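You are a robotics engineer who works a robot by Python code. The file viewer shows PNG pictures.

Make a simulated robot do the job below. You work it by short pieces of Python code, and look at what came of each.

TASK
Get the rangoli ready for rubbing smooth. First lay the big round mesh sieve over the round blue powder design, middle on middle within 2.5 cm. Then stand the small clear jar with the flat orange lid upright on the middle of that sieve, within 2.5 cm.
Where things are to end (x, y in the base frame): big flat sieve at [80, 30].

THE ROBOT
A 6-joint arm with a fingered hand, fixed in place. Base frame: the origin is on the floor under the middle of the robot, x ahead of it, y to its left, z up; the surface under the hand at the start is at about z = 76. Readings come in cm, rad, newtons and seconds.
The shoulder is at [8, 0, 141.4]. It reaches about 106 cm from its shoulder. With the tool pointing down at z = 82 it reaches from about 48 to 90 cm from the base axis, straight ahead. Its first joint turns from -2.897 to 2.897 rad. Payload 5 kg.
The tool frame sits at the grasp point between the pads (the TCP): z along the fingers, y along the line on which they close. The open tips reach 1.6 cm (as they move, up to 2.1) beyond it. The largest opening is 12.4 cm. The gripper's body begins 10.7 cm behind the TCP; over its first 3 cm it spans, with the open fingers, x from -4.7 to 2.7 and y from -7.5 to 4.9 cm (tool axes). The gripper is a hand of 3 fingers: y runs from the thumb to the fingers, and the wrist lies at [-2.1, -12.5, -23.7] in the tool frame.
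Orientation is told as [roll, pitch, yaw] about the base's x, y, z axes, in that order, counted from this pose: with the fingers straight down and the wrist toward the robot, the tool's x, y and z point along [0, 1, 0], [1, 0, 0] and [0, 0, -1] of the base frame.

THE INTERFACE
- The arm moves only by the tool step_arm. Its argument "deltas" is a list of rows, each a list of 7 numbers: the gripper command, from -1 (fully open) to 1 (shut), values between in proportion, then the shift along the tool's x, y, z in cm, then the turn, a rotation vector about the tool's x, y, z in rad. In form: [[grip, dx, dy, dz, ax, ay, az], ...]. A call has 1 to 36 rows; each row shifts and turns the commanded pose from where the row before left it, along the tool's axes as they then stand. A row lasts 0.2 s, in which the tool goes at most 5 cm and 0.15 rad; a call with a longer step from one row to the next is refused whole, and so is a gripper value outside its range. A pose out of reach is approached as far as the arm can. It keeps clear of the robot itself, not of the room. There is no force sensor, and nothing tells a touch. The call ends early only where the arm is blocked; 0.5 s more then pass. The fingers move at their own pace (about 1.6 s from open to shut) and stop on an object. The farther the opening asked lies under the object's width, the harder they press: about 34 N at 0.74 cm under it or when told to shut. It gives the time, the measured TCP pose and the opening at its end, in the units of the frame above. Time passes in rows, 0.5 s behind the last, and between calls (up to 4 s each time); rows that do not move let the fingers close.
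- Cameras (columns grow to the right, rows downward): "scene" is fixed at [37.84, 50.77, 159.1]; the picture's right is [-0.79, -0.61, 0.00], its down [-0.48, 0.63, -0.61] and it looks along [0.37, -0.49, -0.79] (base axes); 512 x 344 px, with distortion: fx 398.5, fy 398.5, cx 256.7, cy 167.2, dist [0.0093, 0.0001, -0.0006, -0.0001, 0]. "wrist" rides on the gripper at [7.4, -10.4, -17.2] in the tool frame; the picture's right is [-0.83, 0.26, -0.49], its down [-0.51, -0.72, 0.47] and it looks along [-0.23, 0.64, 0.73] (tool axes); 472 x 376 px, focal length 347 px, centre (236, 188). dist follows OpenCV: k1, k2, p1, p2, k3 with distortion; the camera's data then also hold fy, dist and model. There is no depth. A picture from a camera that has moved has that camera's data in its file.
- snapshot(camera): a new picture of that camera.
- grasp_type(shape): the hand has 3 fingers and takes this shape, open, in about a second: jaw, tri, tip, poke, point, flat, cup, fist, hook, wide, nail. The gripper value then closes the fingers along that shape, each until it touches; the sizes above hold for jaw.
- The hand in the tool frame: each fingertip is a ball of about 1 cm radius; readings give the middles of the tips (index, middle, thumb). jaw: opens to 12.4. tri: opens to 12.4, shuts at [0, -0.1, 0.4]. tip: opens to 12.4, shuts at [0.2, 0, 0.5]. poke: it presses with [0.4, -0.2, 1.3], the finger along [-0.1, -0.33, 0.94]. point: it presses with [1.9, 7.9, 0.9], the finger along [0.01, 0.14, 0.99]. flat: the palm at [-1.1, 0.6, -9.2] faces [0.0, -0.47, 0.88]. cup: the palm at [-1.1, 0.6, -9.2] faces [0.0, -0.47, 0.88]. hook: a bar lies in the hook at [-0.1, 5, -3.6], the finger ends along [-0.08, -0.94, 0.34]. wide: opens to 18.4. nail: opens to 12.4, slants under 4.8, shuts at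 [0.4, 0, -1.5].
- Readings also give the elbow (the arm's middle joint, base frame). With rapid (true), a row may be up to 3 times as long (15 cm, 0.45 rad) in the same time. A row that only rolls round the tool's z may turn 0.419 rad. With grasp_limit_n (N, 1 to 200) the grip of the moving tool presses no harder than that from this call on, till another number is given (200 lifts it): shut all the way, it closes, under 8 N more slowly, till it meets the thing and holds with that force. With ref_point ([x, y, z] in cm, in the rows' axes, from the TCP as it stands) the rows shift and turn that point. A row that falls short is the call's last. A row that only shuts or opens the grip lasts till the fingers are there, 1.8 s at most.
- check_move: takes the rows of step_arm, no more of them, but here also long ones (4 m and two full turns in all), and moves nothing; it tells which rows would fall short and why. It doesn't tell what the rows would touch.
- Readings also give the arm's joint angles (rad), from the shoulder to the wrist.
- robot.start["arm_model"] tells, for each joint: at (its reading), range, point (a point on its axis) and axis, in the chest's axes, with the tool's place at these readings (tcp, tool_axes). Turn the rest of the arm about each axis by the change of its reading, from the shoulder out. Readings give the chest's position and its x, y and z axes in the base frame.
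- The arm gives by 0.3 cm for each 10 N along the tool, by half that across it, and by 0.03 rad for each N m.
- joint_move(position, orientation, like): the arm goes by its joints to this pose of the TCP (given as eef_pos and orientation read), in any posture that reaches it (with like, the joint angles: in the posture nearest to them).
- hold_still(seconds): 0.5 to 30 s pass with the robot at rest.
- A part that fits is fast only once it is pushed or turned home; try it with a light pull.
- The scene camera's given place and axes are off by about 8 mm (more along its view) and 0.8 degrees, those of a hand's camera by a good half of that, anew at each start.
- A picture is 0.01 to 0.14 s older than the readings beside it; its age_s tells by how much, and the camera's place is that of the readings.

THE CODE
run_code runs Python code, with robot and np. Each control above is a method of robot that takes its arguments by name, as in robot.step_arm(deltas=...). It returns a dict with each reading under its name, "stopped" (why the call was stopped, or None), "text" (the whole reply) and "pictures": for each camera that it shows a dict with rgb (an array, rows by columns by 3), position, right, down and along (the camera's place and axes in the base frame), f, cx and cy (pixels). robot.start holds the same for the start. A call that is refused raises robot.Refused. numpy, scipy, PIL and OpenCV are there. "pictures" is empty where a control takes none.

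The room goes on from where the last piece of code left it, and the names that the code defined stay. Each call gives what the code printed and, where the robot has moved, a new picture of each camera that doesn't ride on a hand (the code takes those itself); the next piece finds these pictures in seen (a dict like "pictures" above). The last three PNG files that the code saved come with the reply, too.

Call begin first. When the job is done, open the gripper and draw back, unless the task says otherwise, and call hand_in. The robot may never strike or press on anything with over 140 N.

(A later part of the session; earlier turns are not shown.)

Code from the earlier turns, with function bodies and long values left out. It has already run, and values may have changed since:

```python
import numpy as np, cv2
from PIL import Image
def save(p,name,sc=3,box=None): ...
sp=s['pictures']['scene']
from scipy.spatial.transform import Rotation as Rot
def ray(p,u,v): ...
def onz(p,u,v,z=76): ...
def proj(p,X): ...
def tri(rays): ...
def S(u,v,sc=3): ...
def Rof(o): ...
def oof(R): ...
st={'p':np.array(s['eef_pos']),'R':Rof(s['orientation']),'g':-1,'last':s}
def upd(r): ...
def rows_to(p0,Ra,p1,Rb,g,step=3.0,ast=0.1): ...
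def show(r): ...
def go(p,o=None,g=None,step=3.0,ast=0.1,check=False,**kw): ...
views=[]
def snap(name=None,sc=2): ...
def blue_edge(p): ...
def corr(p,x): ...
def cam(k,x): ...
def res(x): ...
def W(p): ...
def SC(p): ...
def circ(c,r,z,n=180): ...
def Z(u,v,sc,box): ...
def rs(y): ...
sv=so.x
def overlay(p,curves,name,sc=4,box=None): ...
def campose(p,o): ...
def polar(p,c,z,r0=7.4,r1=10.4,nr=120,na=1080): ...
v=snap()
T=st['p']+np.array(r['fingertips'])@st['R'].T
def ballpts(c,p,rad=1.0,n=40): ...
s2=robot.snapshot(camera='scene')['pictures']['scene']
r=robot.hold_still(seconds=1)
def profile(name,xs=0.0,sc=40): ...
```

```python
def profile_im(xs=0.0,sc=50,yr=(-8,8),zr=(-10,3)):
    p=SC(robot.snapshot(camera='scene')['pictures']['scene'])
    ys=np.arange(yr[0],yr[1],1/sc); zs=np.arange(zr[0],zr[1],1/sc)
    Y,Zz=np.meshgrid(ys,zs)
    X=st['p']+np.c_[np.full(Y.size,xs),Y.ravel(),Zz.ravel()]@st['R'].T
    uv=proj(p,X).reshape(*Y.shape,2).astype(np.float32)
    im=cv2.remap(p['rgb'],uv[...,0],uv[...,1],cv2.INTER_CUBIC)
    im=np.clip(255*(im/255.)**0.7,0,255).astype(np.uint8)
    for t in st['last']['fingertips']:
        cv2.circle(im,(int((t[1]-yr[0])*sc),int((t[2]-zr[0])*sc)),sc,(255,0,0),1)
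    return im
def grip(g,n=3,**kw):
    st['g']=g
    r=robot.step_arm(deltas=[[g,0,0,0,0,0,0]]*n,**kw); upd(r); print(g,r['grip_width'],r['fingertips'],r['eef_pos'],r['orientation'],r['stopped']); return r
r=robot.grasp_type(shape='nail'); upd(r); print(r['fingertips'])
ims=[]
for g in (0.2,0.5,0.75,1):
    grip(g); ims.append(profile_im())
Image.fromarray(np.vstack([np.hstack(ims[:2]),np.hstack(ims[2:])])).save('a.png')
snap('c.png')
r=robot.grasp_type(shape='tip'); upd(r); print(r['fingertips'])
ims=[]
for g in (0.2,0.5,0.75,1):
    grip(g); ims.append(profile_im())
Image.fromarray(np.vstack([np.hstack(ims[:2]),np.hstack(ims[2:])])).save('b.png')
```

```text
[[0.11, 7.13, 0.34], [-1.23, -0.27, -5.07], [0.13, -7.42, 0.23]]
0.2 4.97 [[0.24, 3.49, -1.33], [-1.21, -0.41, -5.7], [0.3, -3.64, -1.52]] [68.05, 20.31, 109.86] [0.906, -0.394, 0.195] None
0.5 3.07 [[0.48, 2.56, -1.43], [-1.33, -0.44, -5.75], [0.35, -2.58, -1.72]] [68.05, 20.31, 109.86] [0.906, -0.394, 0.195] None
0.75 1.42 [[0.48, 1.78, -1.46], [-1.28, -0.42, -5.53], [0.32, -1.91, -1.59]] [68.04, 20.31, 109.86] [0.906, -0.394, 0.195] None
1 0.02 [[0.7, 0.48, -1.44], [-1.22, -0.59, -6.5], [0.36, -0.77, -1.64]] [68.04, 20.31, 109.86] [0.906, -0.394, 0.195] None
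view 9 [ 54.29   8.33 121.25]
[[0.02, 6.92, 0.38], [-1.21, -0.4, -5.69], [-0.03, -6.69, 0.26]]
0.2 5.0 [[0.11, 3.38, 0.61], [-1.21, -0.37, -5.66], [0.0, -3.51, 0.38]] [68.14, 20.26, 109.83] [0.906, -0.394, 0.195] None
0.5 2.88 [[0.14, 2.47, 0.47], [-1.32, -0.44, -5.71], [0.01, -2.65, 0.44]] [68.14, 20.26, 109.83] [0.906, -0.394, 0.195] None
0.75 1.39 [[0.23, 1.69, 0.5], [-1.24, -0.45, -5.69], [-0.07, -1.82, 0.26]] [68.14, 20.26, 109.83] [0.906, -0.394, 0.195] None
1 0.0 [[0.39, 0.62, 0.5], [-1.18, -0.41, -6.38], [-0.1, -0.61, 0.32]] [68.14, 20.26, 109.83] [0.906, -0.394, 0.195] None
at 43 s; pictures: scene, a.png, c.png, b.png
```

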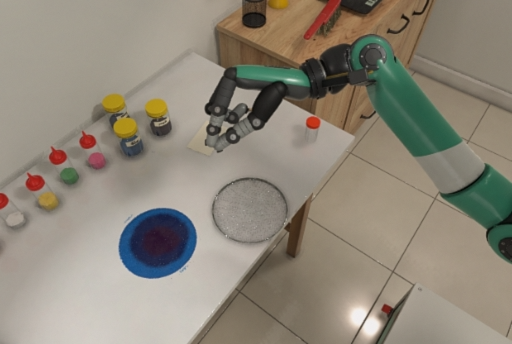

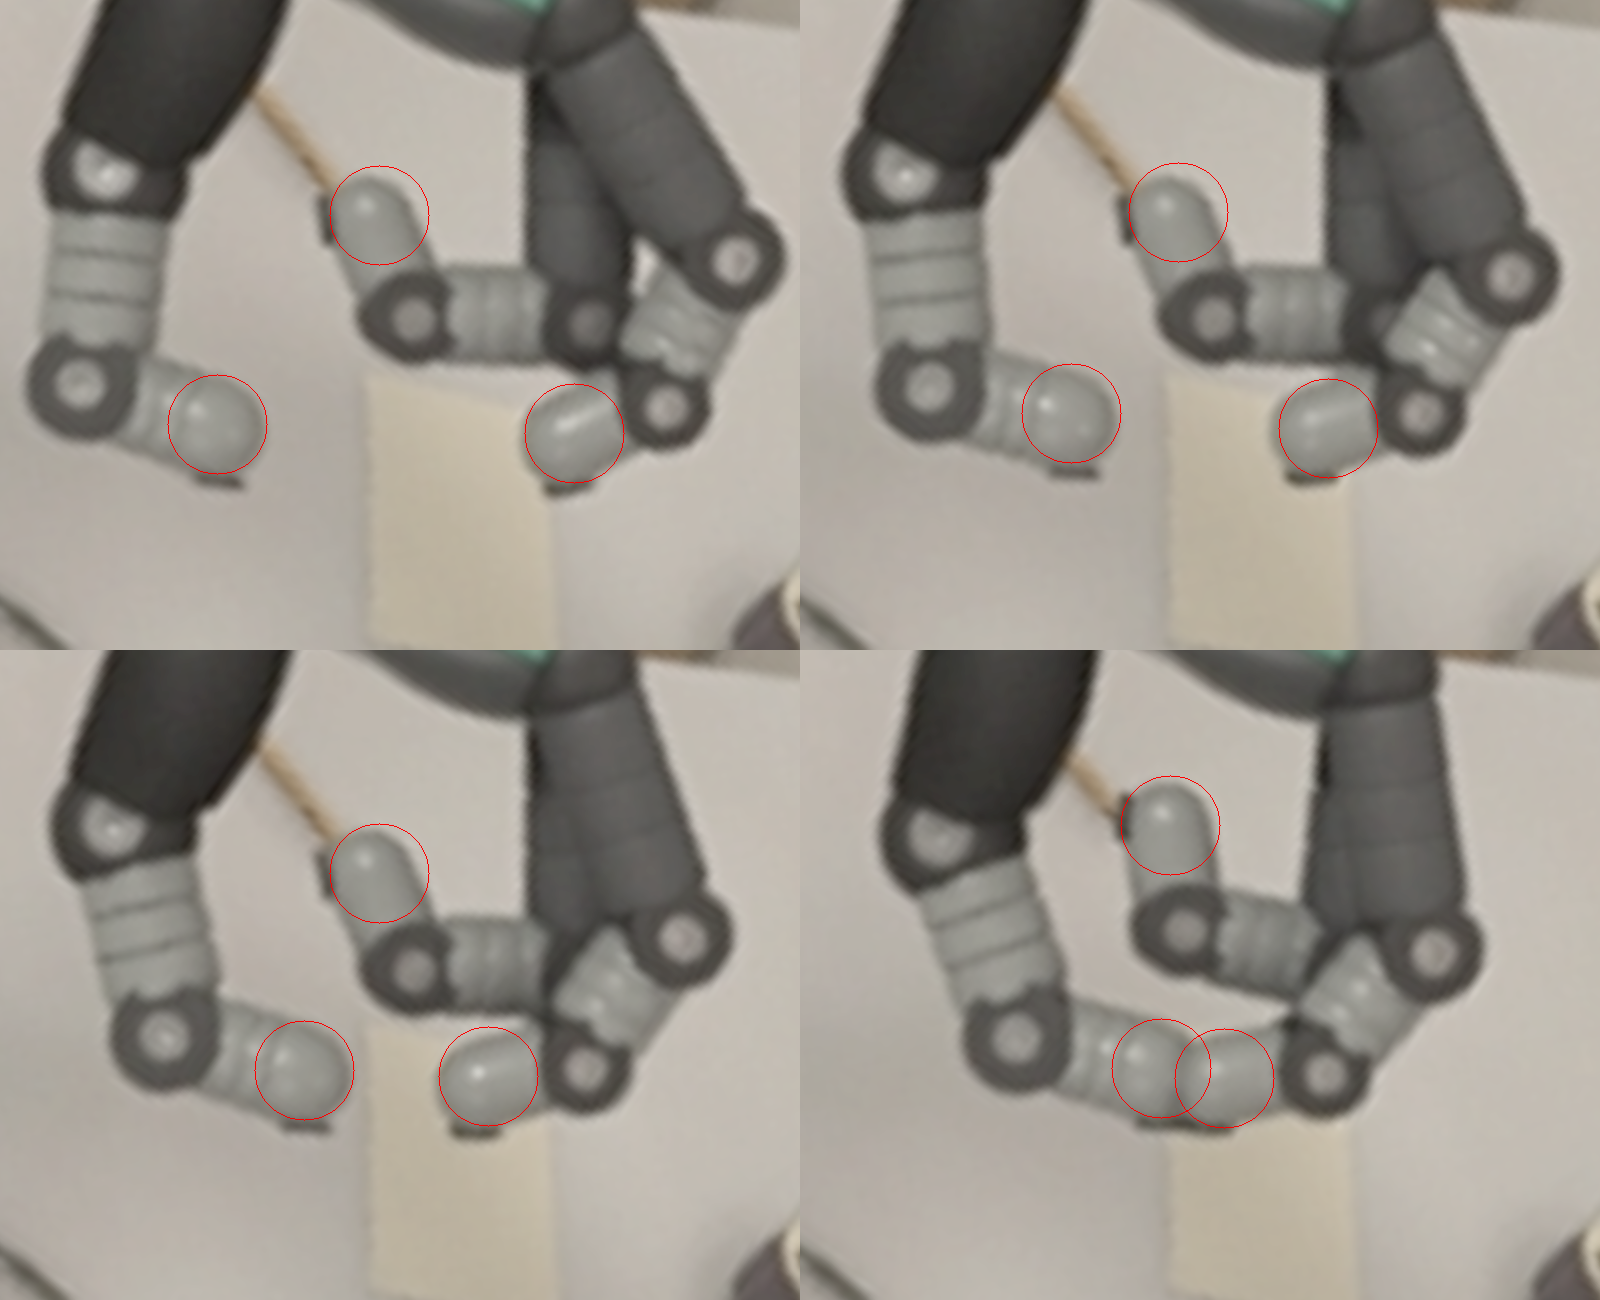

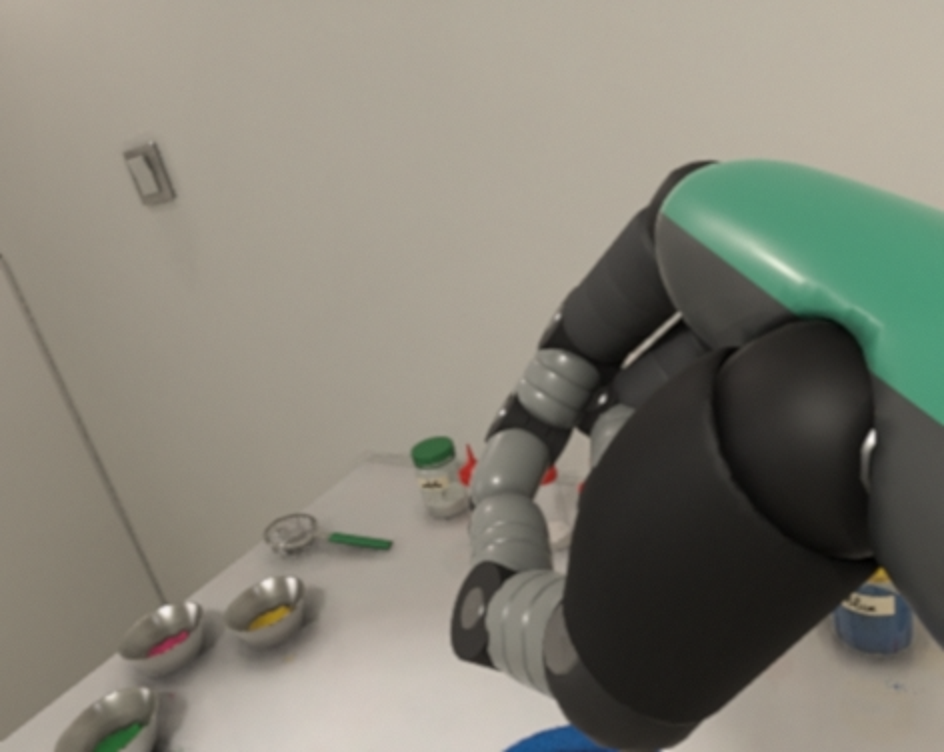

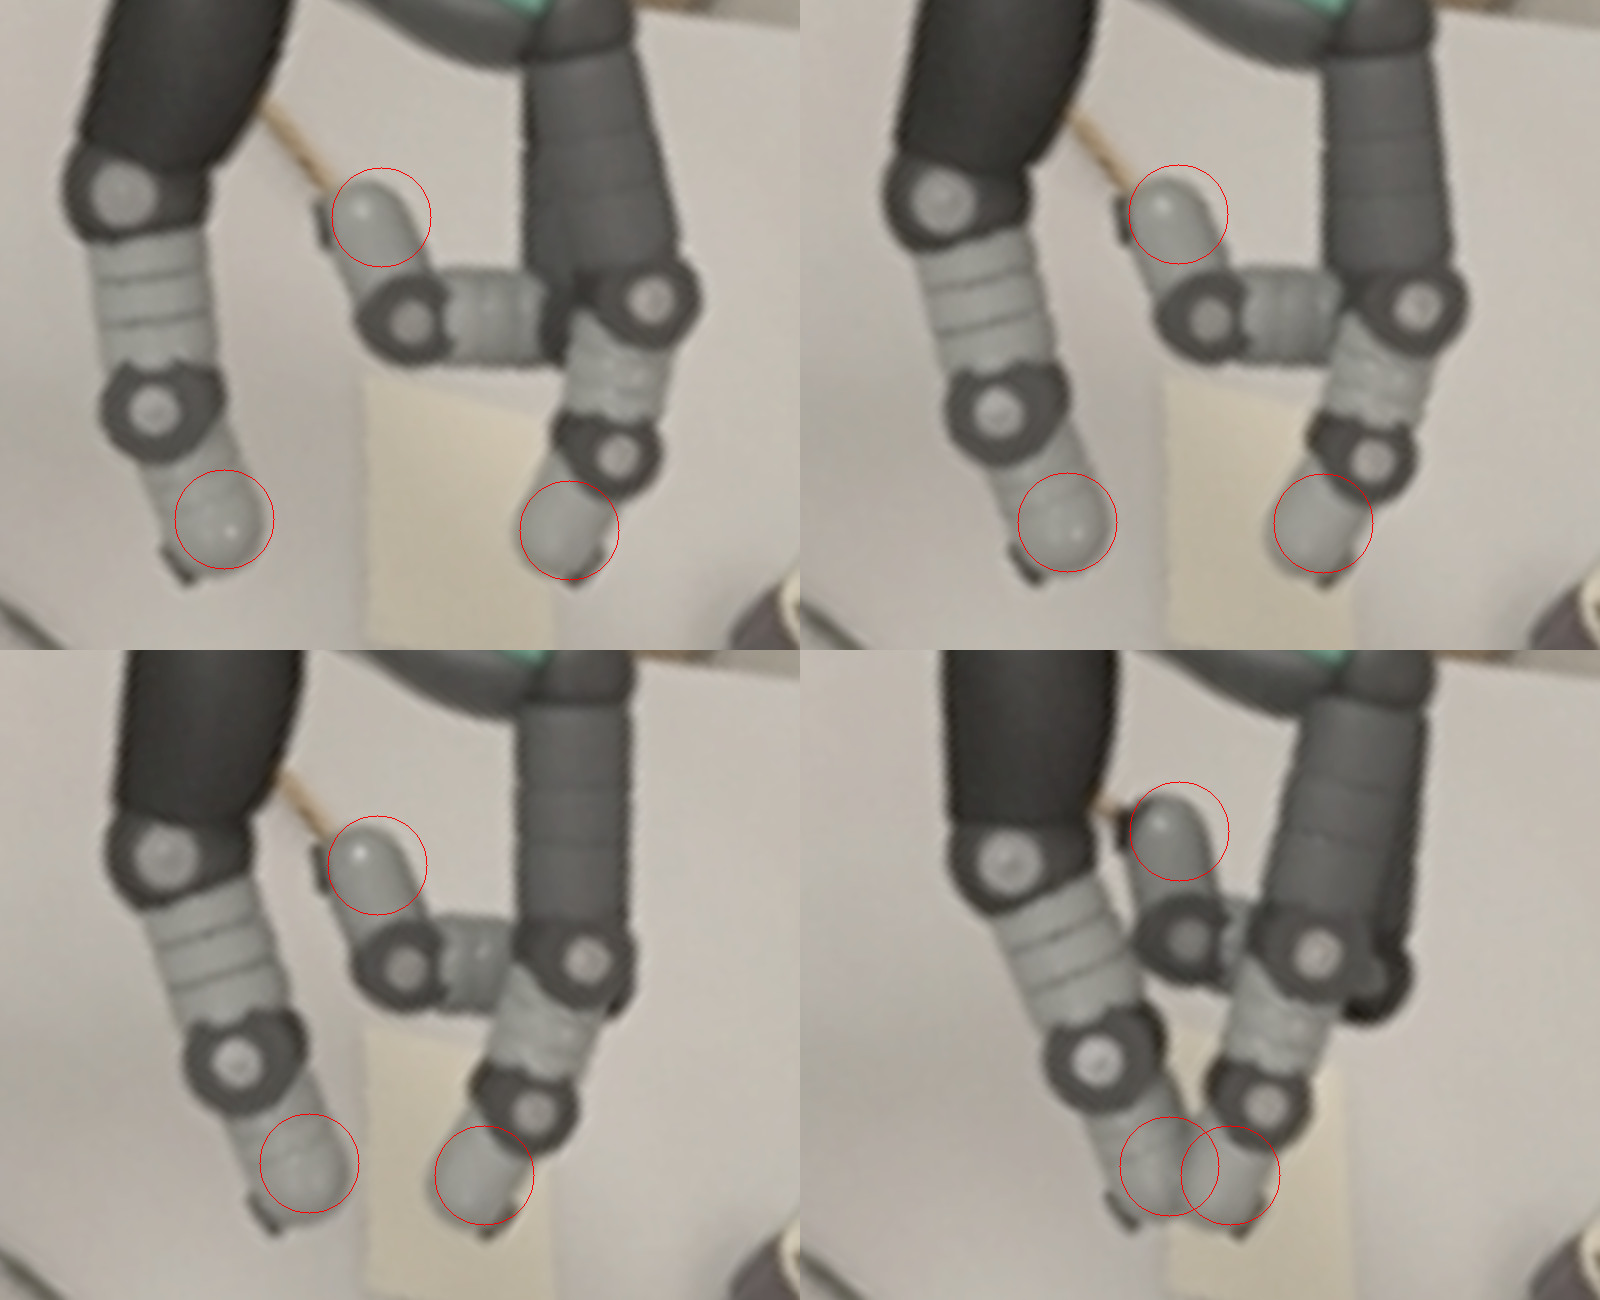

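```python
r=robot.grasp_type(shape='jaw'); upd(r); print(r['fingertips'])
ims=[]
for g in (0.2,0.6,0.85,1):
    grip(g); ims.append(profile_im())
Image.fromarray(np.vstack([np.hstack(ims[:2]),np.hstack(ims[2:])])).save('a.png')
go([66,11,92],[0,0,0],g=0.6)
for p,o in [([59,11,76.6],[0,-0.65,0]),([59,11,76.6],[0,-0.55,0]),([59,11,76.6],[0,-0.45,0]),([59,20,76.6],[0,-0.65,0]),([59,30,76.6],[0,-0.65,0]),([70.5,30,77],[0,-0.65,0]),([59,14,76.6],[0,-0.65,-0.35]),([59,8,76.6],[0,-0.65,0.35])]:
    print(p,o); go(p,o,check=True)
```

```text
[[0.76, 6.71, 0.49], [-1.55, 6.04, 0.57], [0.08, -6.16, 0.53]]
0.2 4.86 [[0.79, 3.48, 0.48], [-1.58, 3.53, 0.42], [-0.01, -3.6, 0.41]] [68.14, 20.26, 109.83] [0.906, -0.394, 0.195] None
0.6 2.36 [[0.75, 2.22, 0.5], [-1.64, 2.23, 0.49], [0.05, -2.3, 0.45]] [68.14, 20.26, 109.84] [0.906, -0.394, 0.195] None
0.85 0.97 [[0.75, 1.53, 0.54], [-1.65, 1.41, 0.47], [0.07, -1.59, 0.39]] [68.14, 20.26, 109.83] [0.906, -0.394, 0.195] None
1 0.0 [[0.81, 0.61, 0.54], [-1.64, 0.16, 0.28], [-0.11, -0.38, 0.18]] [68.14, 20.26, 109.83] [0.906, -0.394, 0.195] None
t 53.8 pos [66.04, 10.97, 92.15] ori [0.009, -0.002, -0.003] w 2.39 stop None q [-0.188, 0.201, 0.0, 1.874, -0.11, -1.435, 0.173]
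[59, 11, 76.6] [0, -0.65, 0]
every row is in reach
fingertips at the last pose, as now bent (base frame): [[61.0, 11.7, 77.4], [61.0, 9.4, 77.4], [57.4, 10.9, 74.8]]
[59, 11, 76.6] [0, -0.55, 0]
every row is in reach
fingertips at the last pose, as now bent (base frame): [[61.1, 11.7, 77.2], [61.1, 9.4, 77.2], [57.2, 10.9, 74.9]]
[59, 11, 76.6] [0, -0.45, 0]
every row is in reach
fingertips at the last pose, as now bent (base frame): [[61.2, 11.7, 77.0], [61.2, 9.4, 77.0], [57.1, 10.9, 75.1]]
[59, 20, 76.6] [0, -0.65, 0]
every row is in reach
fingertips at the last pose, as now bent (base frame): [[61.0, 20.7, 77.3], [61.0, 18.4, 77.4], [57.3, 19.9, 74.7]]
[59, 30, 76.6] [0, -0.65, 0]
every row is in reach
fingertips at the last pose, as now bent (base frame): [[61.0, 30.7, 77.3], [61.0, 28.4, 77.3], [57.3, 29.9, 74.6]]
[70.5, 30, 77] [0, -0.65, 0]
every row is in reach
fingertips at the last pose, as now bent (base frame): [[72.4, 30.8, 77.7], [72.5, 28.5, 77.7], [68.8, 29.9, 75.1]]
[59, 14, 76.6] [0, -0.65, -0.35]
every row is in reach
fingertips at the last pose, as now bent (base frame): [[61.2, 14.0, 77.4], [60.4, 11.8, 77.4], [57.5, 14.4, 74.7]]
[59, 8, 76.6] [0, -0.65, 0.35]
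every row is in reach
fingertips at the last pose, as now bent (base frame): [[60.6, 9.4, 77.4], [61.4, 7.2, 77.4], [57.5, 7.3, 74.8]]
at 54 s; pictures: scene, a.png
```

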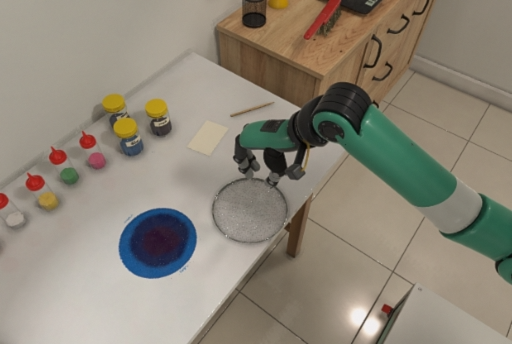

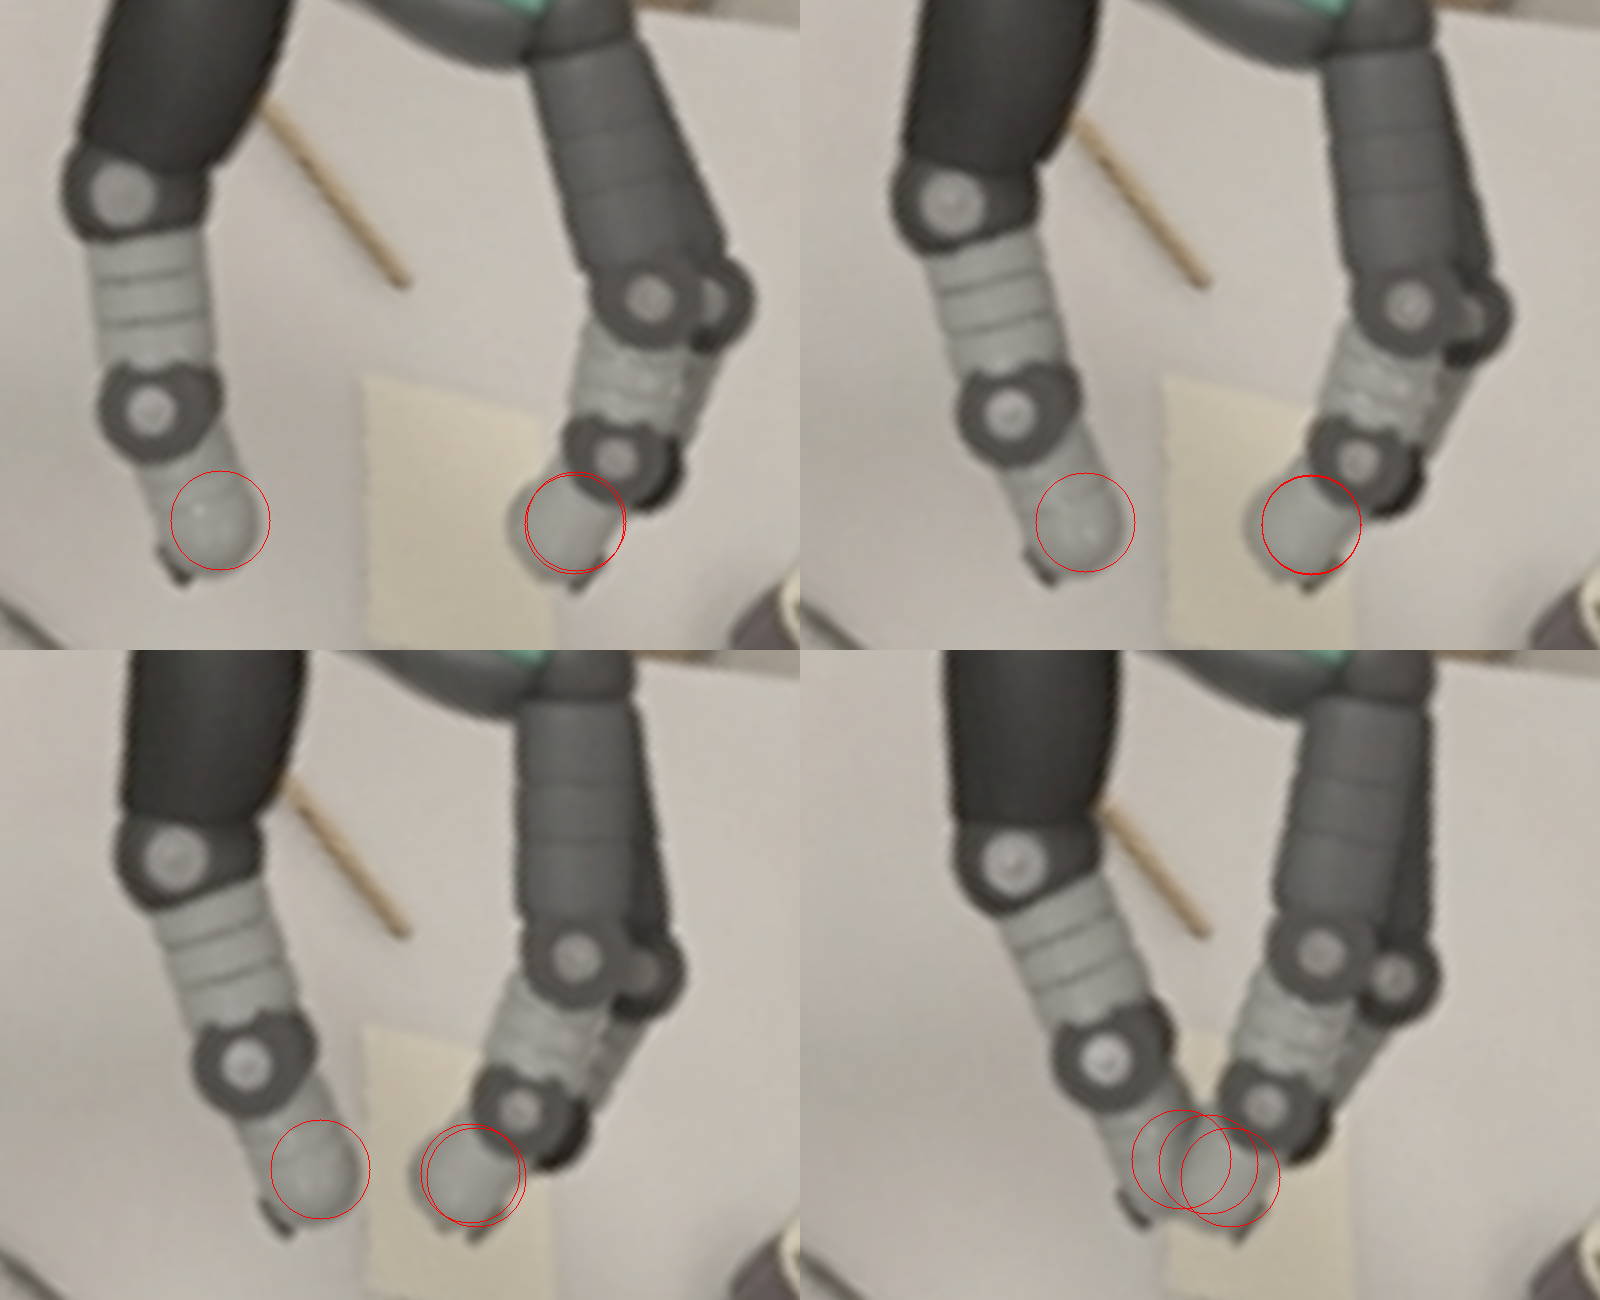

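```python
def tipsW(r=None):
    r=r or st['last']; return np.array(r['eef_pos'])+np.array(r['fingertips'])@Rof(r['orientation']).T
def rel(d,n=1,g=None,rv=(0,0,0),pad=0,**kw):
    # shift d in base axes over n rows
    if g is None: g=st['g']
    st['g']=g
    rows=rows_to(np.zeros(3),st['R'],np.array(d,float),Rot.from_rotvec(rv).as_matrix()@st['R'],g,step=max(np.linalg.norm(d)/n*1.0001,1e-6),ast=max(np.linalg.norm(rv)/n*1.0001,1e-6))
    rows+= [[g,0,0,0,0,0,0]]*pad
    r=robot.step_arm(deltas=rows,**kw); upd(r); return r
def rep(tag=''):
    r=st['last']; print(tag,r['eef_pos'],r['orientation'],r['grip_width'],np.round(tipsW(),2).tolist(),r['stopped'])
go([60,-3,85],[0,-0.65,0],g=0.2)
go([58.7,-3,77],[0,-0.65,0],step=2)
r=robot.hold_still(seconds=0.5); upd(r); rep()
print(r['elbow'])
snap('a.png')
```

```text
t 55.6 pos [59.79, -3.01, 85.22] ori [-0.007, -0.654, 0.006] w 4.85 stop None q [0.185, -0.309, 0.0, 1.873, 0.599, -0.321, -0.632]
t 57.0 pos [58.89, -3.23, 76.76] ori [0.004, -0.649, 0.001] w 4.85 stop None q [0.201, -0.283, 0.0, 1.625, 1.311, -0.204, -1.36]
 [58.9, -3.04, 76.74] [0.004, -0.648, 0.002] 4.85 [[61.96, -2.25, 78.43], [61.99, -4.47, 78.35], [56.4, -3.05, 74.39]] None
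[0.34, 1.4, 100.6]
view 10 [40.31  4.22 84.36]
at 58 s; pictures: scene, a.png
```

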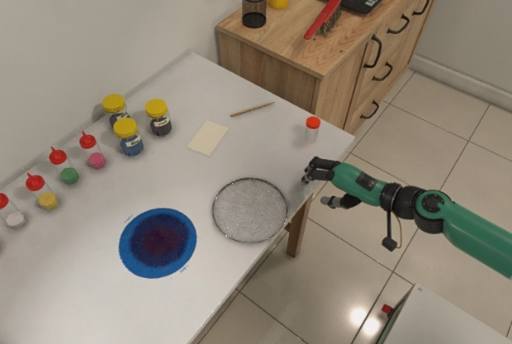

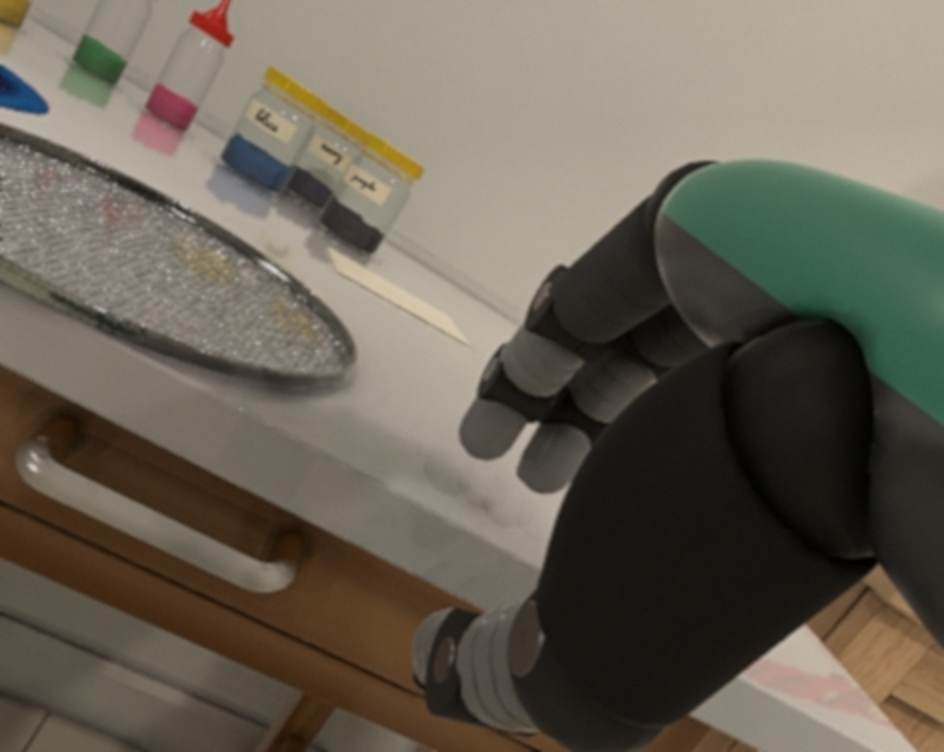

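```python
c=W(views[10])
for u,v in [(35,450),(150,510),(275,565)]:
    o,d=ray(c,*S(u,v,2)); print([np.round(o+d*(xx-o[0])/d[0],1).tolist() for xx in (57,58.5,60)])
overlay(c,[circ(sv,8.9,76.55,90),circ(sv,8.8,76.05,90)],'a.png',8,(0,50,200,215))
rel([0,0,-0.8],2); rep()
for i in range(6):
    rel([0,0,-0.15],1,pad=1); rep(i)
snap('b.png')
```

```text
[[57.0, 8.3, 73.9], [58.5, 8.7, 72.9], [60.0, 9.1, 72.0]]
[[57.0, 5.4, 73.8], [58.5, 5.5, 72.8], [60.0, 5.6, 71.8]]
[[57.0, 2.1, 73.9], [58.5, 1.9, 73.0], [60.0, 1.7, 72.0]]
 [58.79, -3.07, 76.01] [0.002, -0.648, 0.002] 4.85 [[61.85, -2.28, 77.7], [61.87, -4.5, 77.62], [56.29, -3.08, 73.66]] None
0 [58.91, -3.13, 75.87] [0.004, -0.648, 0.002] 4.85 [[61.97, -2.34, 77.56], [62.0, -4.56, 77.48], [56.41, -3.14, 73.52]] None
1 [58.93, -3.12, 75.71] [0.002, -0.648, 0.002] 4.85 [[61.99, -2.33, 77.4], [62.01, -4.55, 77.32], [56.43, -3.13, 73.36]] None
2 [59.01, -3.23, 75.47] [0.004, -0.648, 0.002] 4.85 [[62.07, -2.44, 77.16], [62.1, -4.66, 77.08], [56.51, -3.24, 73.12]] None
3 [59.03, -3.11, 75.44] [0.004, -0.648, 0.002] 4.85 [[62.09, -2.32, 77.13], [62.12, -4.54, 77.05], [56.53, -3.12, 73.09]] None
4 [58.82, -3.11, 75.35] [0.002, -0.65, 0.003] 4.89 [[61.87, -2.32, 77.05], [61.9, -4.54, 76.97], [56.33, -3.13, 72.99]] None
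5 [58.81, -3.12, 75.31] [0.0, -0.651, 0.003] 4.93 [[61.86, -2.33, 77.01], [61.89, -4.55, 76.94], [56.32, -3.14, 72.95]] None
view 11 [40.22  4.23 82.72]
at 61 s; pictures: scene, a.png, b.png
```

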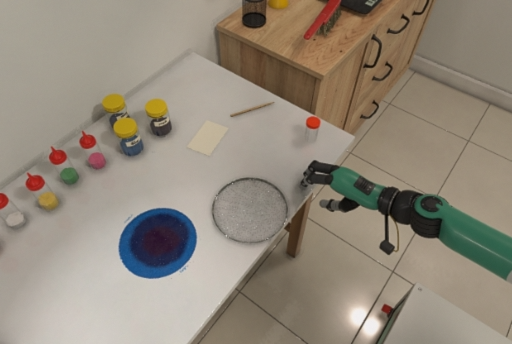

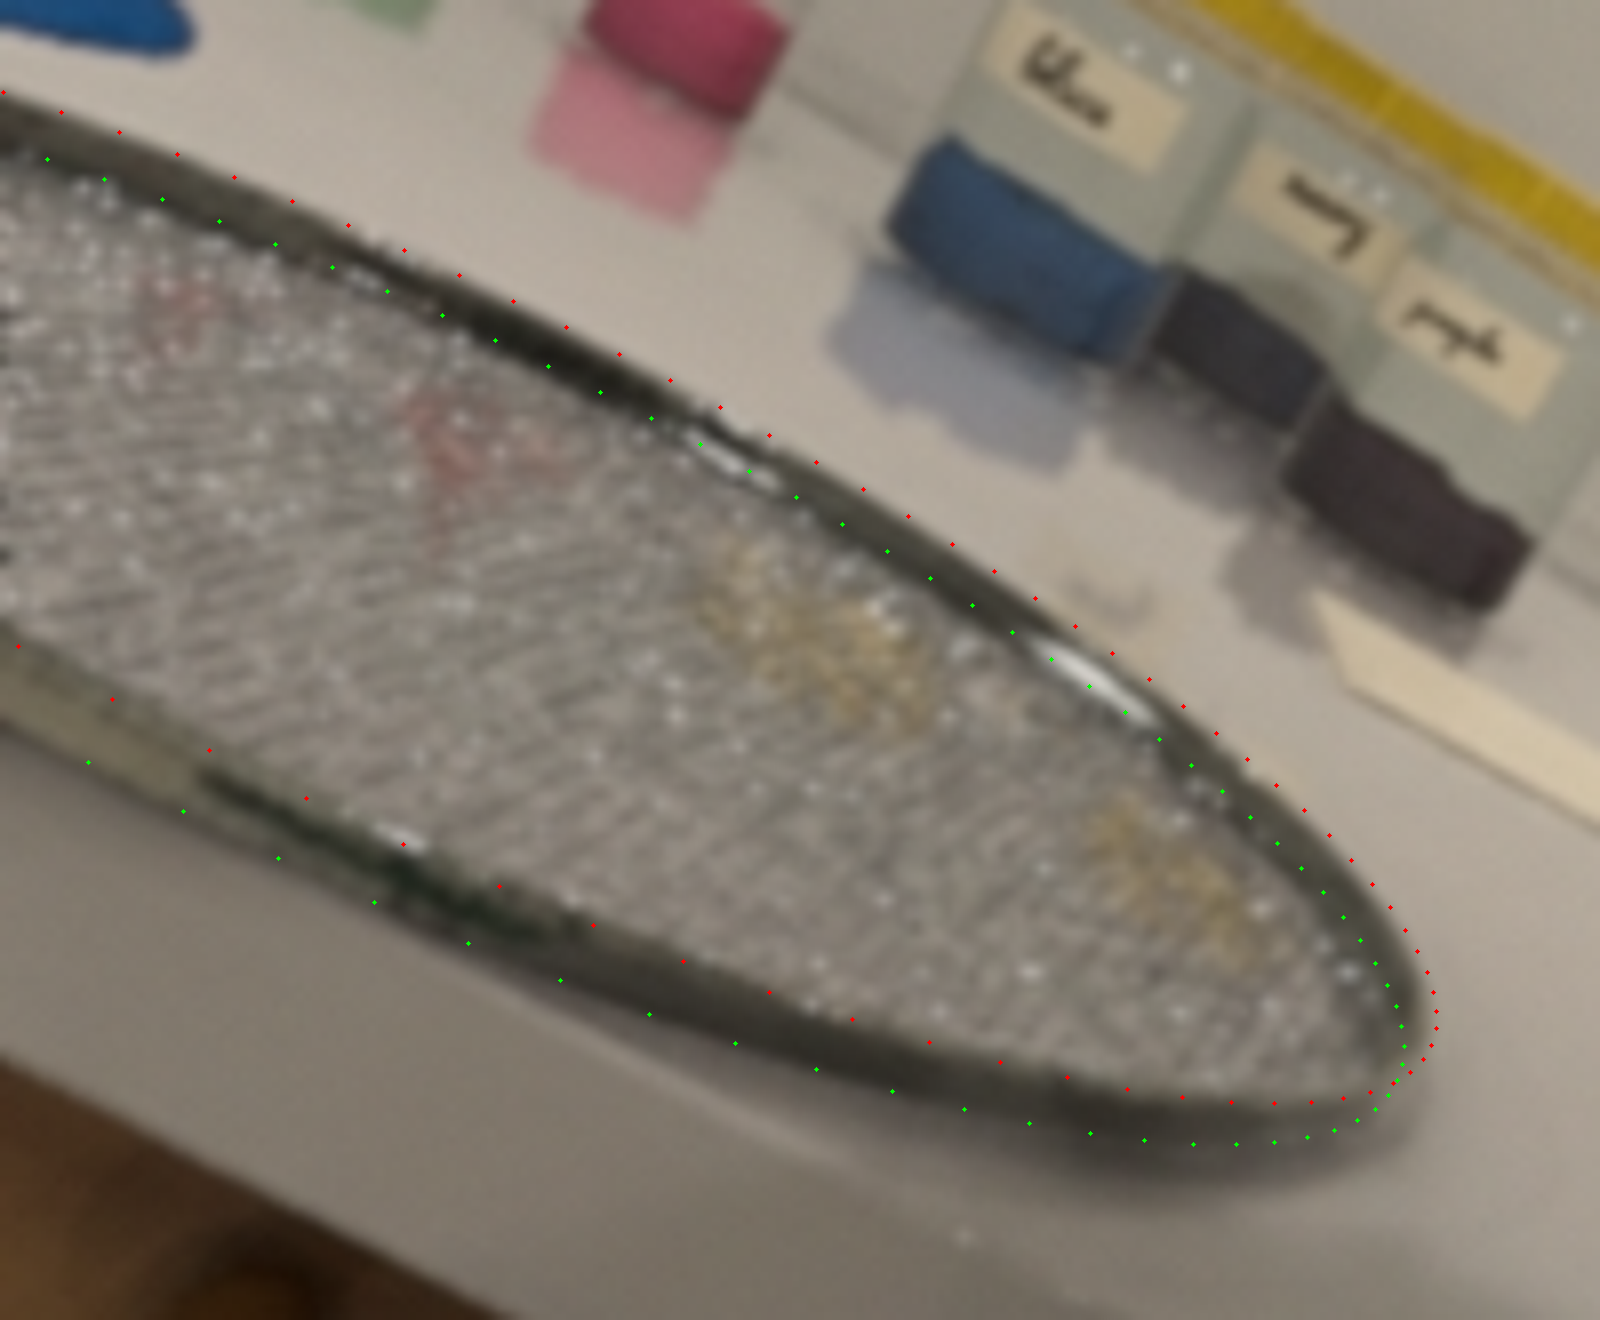

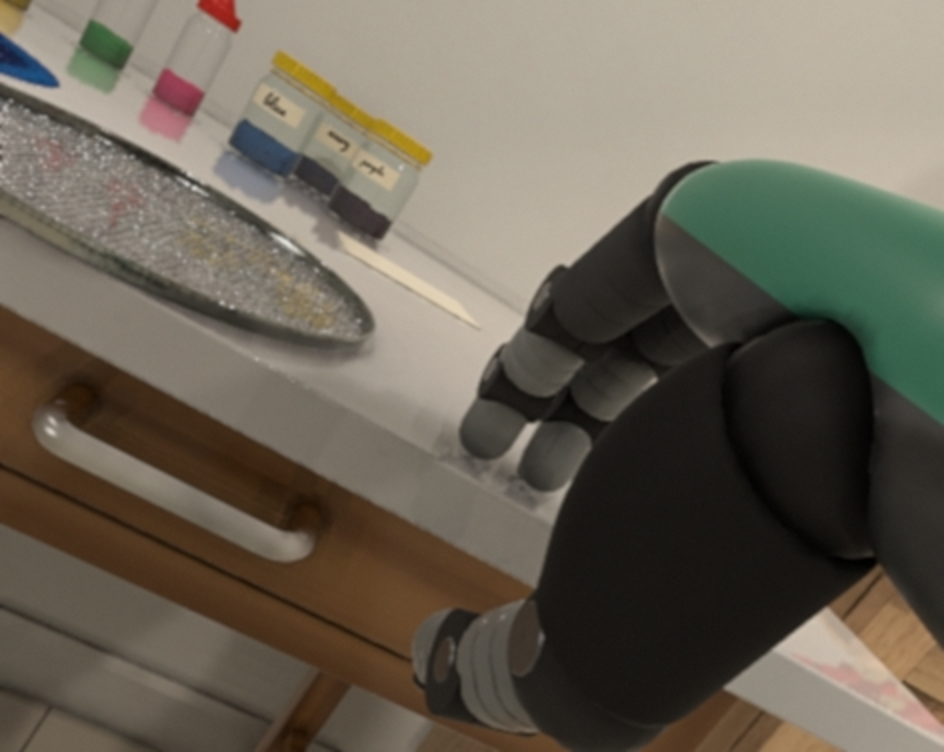

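```python
rel([0,0,6],3); rep()
go([59.5,11.3,82],[0,-0.75,0],check=True)
go([59.5,11.3,82],[0,-0.75,0],g=0.45,step=1.5)
r=robot.hold_still(seconds=0.5); upd(r); rep()
go([59.5,11.3,77],[0,-0.75,0],step=1.0)
r=robot.hold_still(seconds=0.5); upd(r); rep()
snap('a.png',3)
```

```text
[58.88, -3.04, 80.67] [0.002, -0.646, 0.003] 4.96 [[61.94, -2.25, 82.35], [61.9, -4.56, 82.28], [56.27, -3.12, 78.22]] None
would fall short: row 1, 2, 3, 4, 5 (row 1: the arm would meet the robot's body; short by 2.8 cm and 0.017 rad; another posture of the arm reaches the last pose)
fingertips at the last pose, as now bent (base frame): [[62.4, 12.1, 83.9], [62.4, 9.8, 83.9], [57.2, 11.3, 79.2]]
t 62.9 pos [58.88, -2.89, 80.75] ori [0.001, -0.649, 0.002] w 3.92 stop None q [0.192, -0.311, 0.0, 1.759, 0.876, -0.248, -0.915]
 [58.87, -2.89, 80.74] [0.001, -0.649, 0.002] 3.35 [[61.17, -2.05, 81.84], [61.25, -4.57, 81.94], [56.99, -2.92, 78.9]] None
t 65.3 pos [59.15, 2.12, 79.31] ori [-0.003, -0.687, 0.007] w 3.24 stop None q [0.005, -0.311, 0.0, 1.691, 0.246, -0.051, -0.251]
 [59.14, 2.12, 79.3] [-0.003, -0.687, 0.007] 3.24 [[61.44, 2.95, 80.54], [61.48, 0.44, 80.59], [57.28, 2.17, 77.2]] None
view 12 [40.29  9.48 85.99]
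at 66 s; pictures: scene, a.png
```

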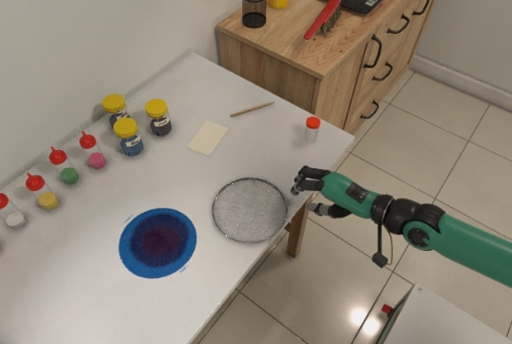

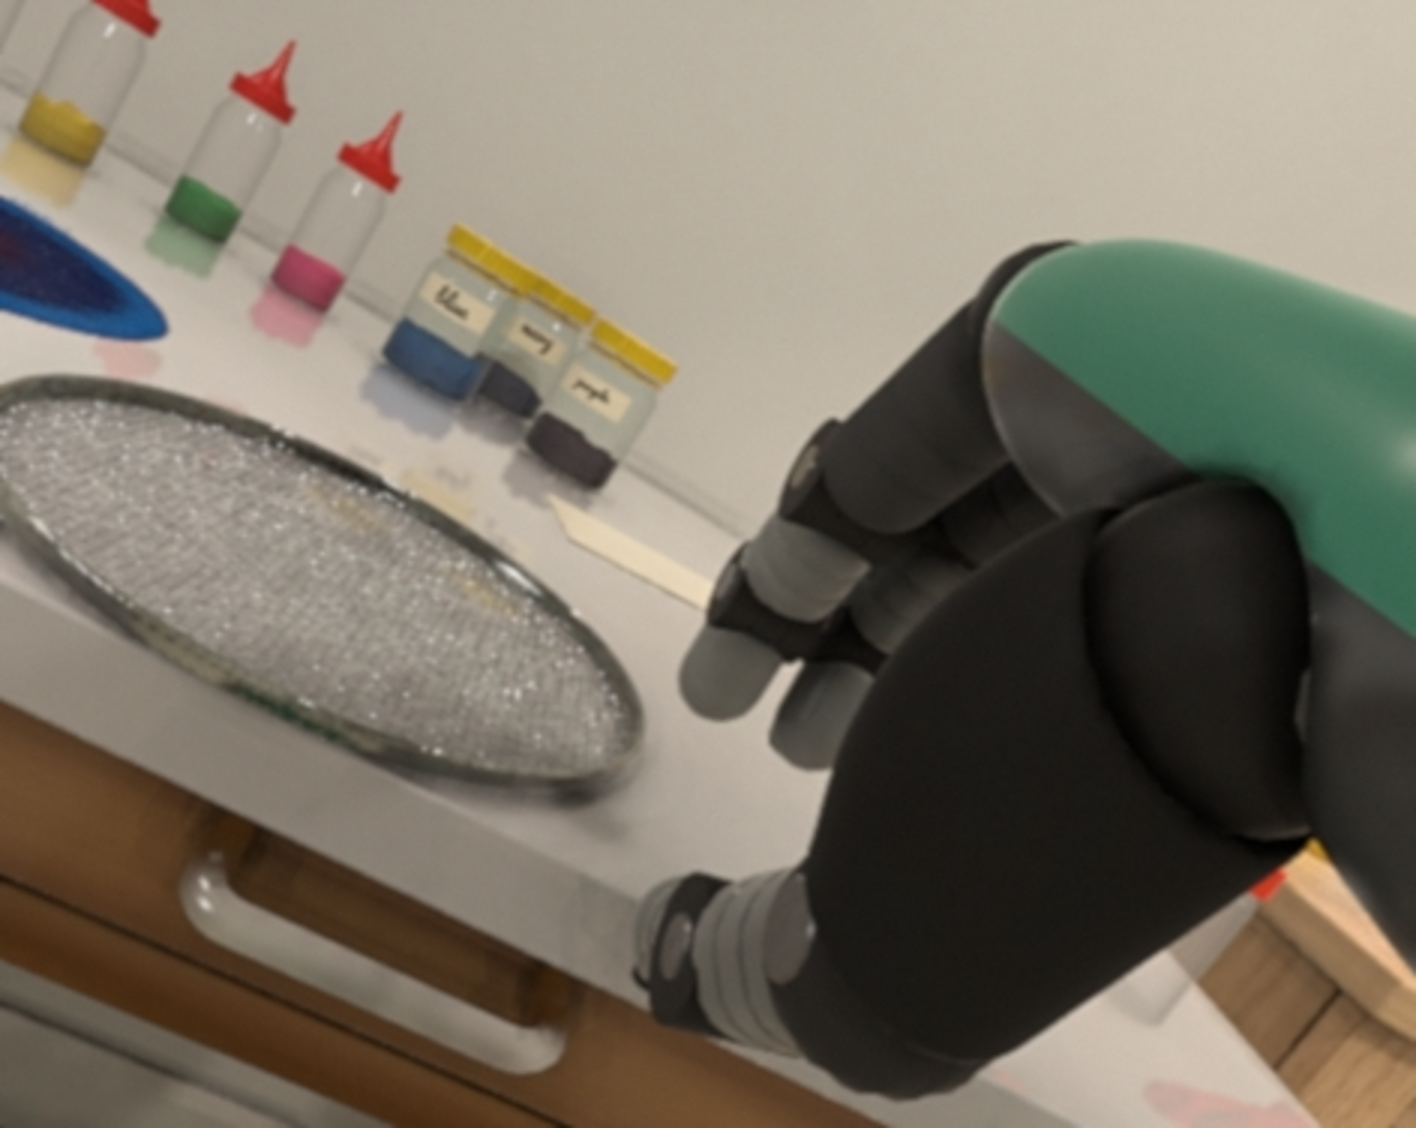

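```python
print(st['last']['text'])
def plan(wps,g=None,step=2.0,ast=0.06):
    g=st['g'] if g is None else g
    p,R=st['p'].copy(),st['R'].copy(); rows=[]
    for q,o in wps:
        q=np.array(q,float); Rb=Rof(o); rows+=rows_to(p,R,q,Rb,g,step,ast); p,R=q,Rb
    return rows
def chk(wps,**k):
    rows=plan(wps,**k); t=robot.check_move(deltas=rows)['text']; print(len(rows),t); return t.startswith('every row')
chk([([59.5,2,81],[0,-0.4,0]),([59.5,11.3,81],[0,-0.4,0]),([59.5,11.3,79],[0,-0.75,0]),([59.5,11.3,76],[0,-0.75,0]),([57.5,11.3,76],[0,-0.75,0]),([57.5,11.3,80],[0,-0.75,0])])
chk([([59.5,2,81],[0,-0.4,0]),([59.5,11.3,81],[0,-0.4,0]),([59.5,11.3,79],[0,-0.65,0]),([59.5,11.3,76],[0,-0.65,0]),([57.5,11.3,76],[0,-0.65,0]),([57.5,11.3,80],[0,-0.65,0])])
chk([([59.5,2,81],[0,-0.4,0]),([59.5,11.3,81],[0,-0.4,0]),([59.5,11.3,79],[0,-0.7,0]),([59.5,11.3,76],[0,-0.7,0]),([58.3,11.3,76],[0,-0.7,0]),([58.3,11.3,78],[0,-0.7,0]),([60,11.3,81],[0,-0.7,0])])
```

```text
t: 65.8
eef_pos: [59.14, 2.12, 79.3]
orientation: [-0.003, -0.687, 0.007]
grip_width: 3.24
shape: jaw
fingertips: [[0.82, 2.57, 0.5], [-1.69, 2.62, 0.48], [0.06, -2.77, 0.44]]
joint angles: [0.005, -0.311, 0.0, 1.689, 0.25, -0.049, -0.253]
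elbow: [-1.15, 0.24, 100.73]
chest position: [0.03, -0.07, 141.33]
chest axes: [[1.0, 0.0, 0.0], [0.0, 1.0, 0.0], [0.0, 0.0, 1.0]]
21 would fall short: row 21 (row 21: the arm would meet the robot's body; short by 2.1 cm and 0.0 rad; no clear posture reaches the last pose from here; it does with the tool turned by [0.0, 0.262, 0.0] rad about the base axes)
fingertips at the last pose, as now bent (base frame): [[59.8, 12.2, 81.4], [59.8, 9.8, 81.5], [55.7, 11.3, 77.8]]
20 would fall short: row 20 (row 20: the arm would meet the robot's body; short by 1.9 cm and 0.0 rad; no clear posture reaches the last pose from here; it does with the tool turned by [0.0, 0.262, 0.0] rad about the base axes)
fingertips at the last pose, as now bent (base frame): [[59.9, 12.2, 81.2], [60.0, 9.8, 81.3], [55.5, 11.3, 78.0]]
22 every row is in reach
fingertips at the last pose, as now bent (base frame): [[62.3, 12.2, 82.3], [62.4, 9.8, 82.4], [58.1, 11.3, 78.9]]
at 66 s; pictures: scene
```

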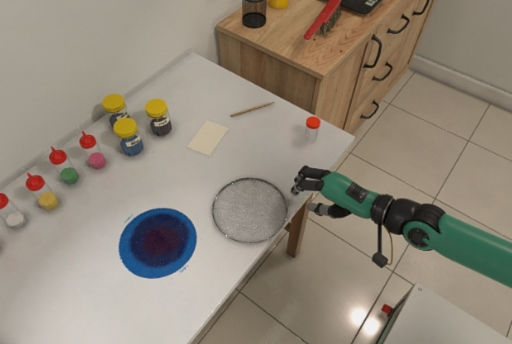

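```python
def run(wps,g=None,pad=1,**k):
    g=st['g'] if g is None else g
    rows=plan(wps,g=g,**k)+[[g,0,0,0,0,0,0]]*pad
    assert len(rows)<=36,len(rows)
    t=robot.check_move(deltas=rows)['text']
    assert t.startswith('every row'),t
    st['g']=g
    r=robot.step_arm(deltas=rows); upd(r); rep(); print('q',r['joint angles']); return r
run([([59.5,2,81],[0,-0.4,0]),([59.5,11.3,81],[0,-0.4,0]),([59.5,11.3,79],[0,-0.72,0])])
run([([59.5,11.3,76.8],[0,-0.72,0])],step=0.8)
snap('a.png',3)
```

```text
[59.49, 11.28, 78.98] [0.004, -0.718, -0.003] 3.24 [[61.75, 12.1, 80.3], [61.78, 9.59, 80.34], [57.69, 11.35, 76.83]] None
q [-0.335, -0.267, 0.0, 1.625, -1.553, -0.328, 1.627]
 [59.42, 11.32, 76.77] [-0.003, -0.722, 0.006] 3.24 [[61.68, 12.15, 78.09], [61.71, 9.64, 78.15], [57.63, 11.37, 74.61]] None
q [-0.333, -0.248, 0.0, 1.545, -1.756, -0.326, 1.831]
view 13 [40.28 18.52 82.92]
at 70 s; pictures: scene, a.png
```

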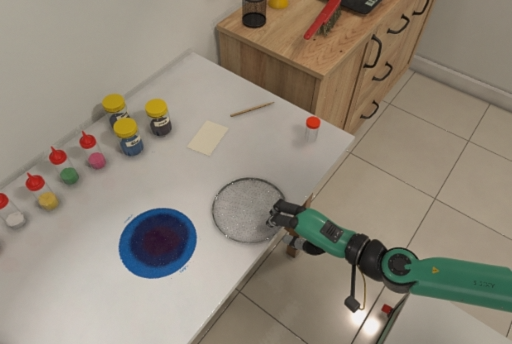

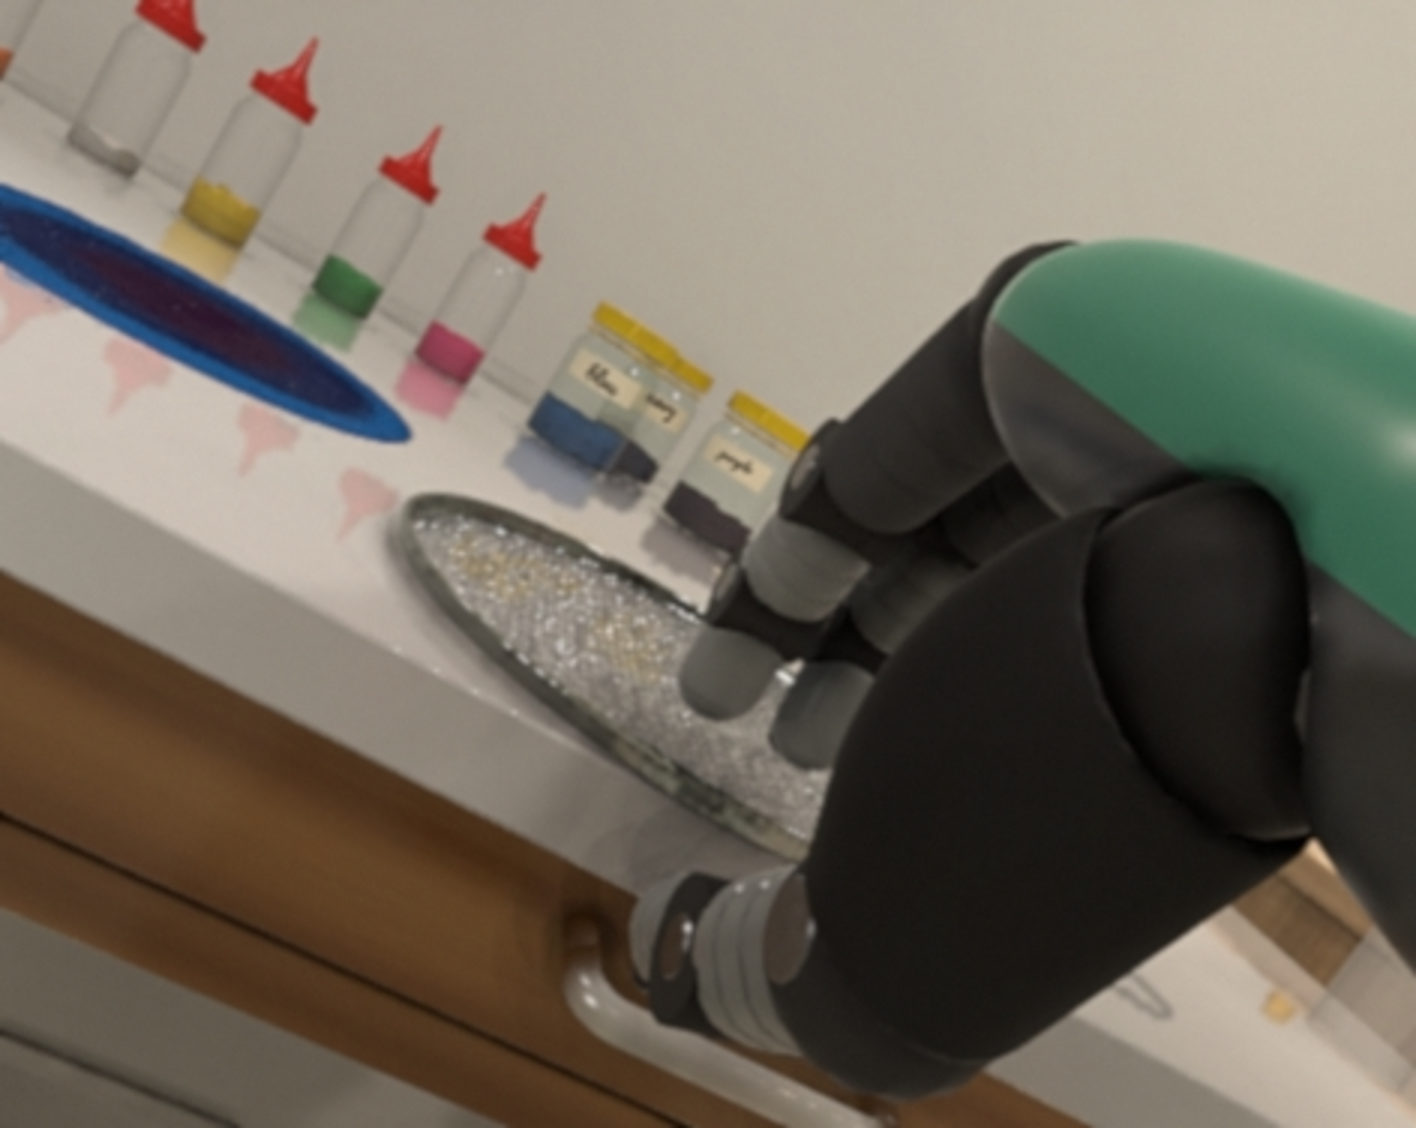

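```python
w0=st['last']['grip_width']
for i in range(8):
    rel([0,0,-0.15],1,pad=1); rep(i)
    if st['last']['grip_width']>w0+0.025: break
snap('a.png',3)
```

```text
0 [59.42, 11.45, 76.71] [-0.003, -0.722, 0.006] 3.24 [[61.68, 12.28, 78.03], [61.71, 9.77, 78.09], [57.63, 11.5, 74.55]] None
1 [59.41, 11.42, 76.54] [-0.001, -0.722, 0.006] 3.24 [[61.66, 12.25, 77.86], [61.7, 9.74, 77.91], [57.62, 11.47, 74.38]] None
2 [59.7, 11.3, 76.42] [-0.003, -0.722, 0.008] 3.24 [[61.95, 12.14, 77.74], [61.99, 9.63, 77.8], [57.91, 11.34, 74.26]] None
3 [59.58, 11.21, 76.26] [-0.003, -0.722, 0.006] 3.24 [[61.84, 12.04, 77.58], [61.87, 9.53, 77.64], [57.79, 11.26, 74.1]] None
4 [59.57, 11.29, 76.01] [-0.001, -0.722, 0.006] 3.24 [[61.82, 12.12, 77.33], [61.86, 9.61, 77.38], [57.78, 11.34, 73.85]] None
5 [59.51, 11.34, 75.89] [-0.003, -0.722, 0.006] 3.24 [[61.77, 12.17, 77.21], [61.8, 9.66, 77.27], [57.72, 11.39, 73.73]] None
6 [59.55, 11.32, 75.72] [-0.001, -0.723, 0.005] 3.24 [[61.8, 12.15, 77.04], [61.84, 9.64, 77.09], [57.76, 11.37, 73.56]] None
7 [59.55, 11.33, 75.67] [-0.004, -0.725, 0.008] 3.29 [[61.8, 12.17, 77.0], [61.84, 9.66, 77.05], [57.77, 11.37, 73.5]] None
view 14 [40.31 18.65 81.81]
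at 75 s; pictures: scene, a.png
```

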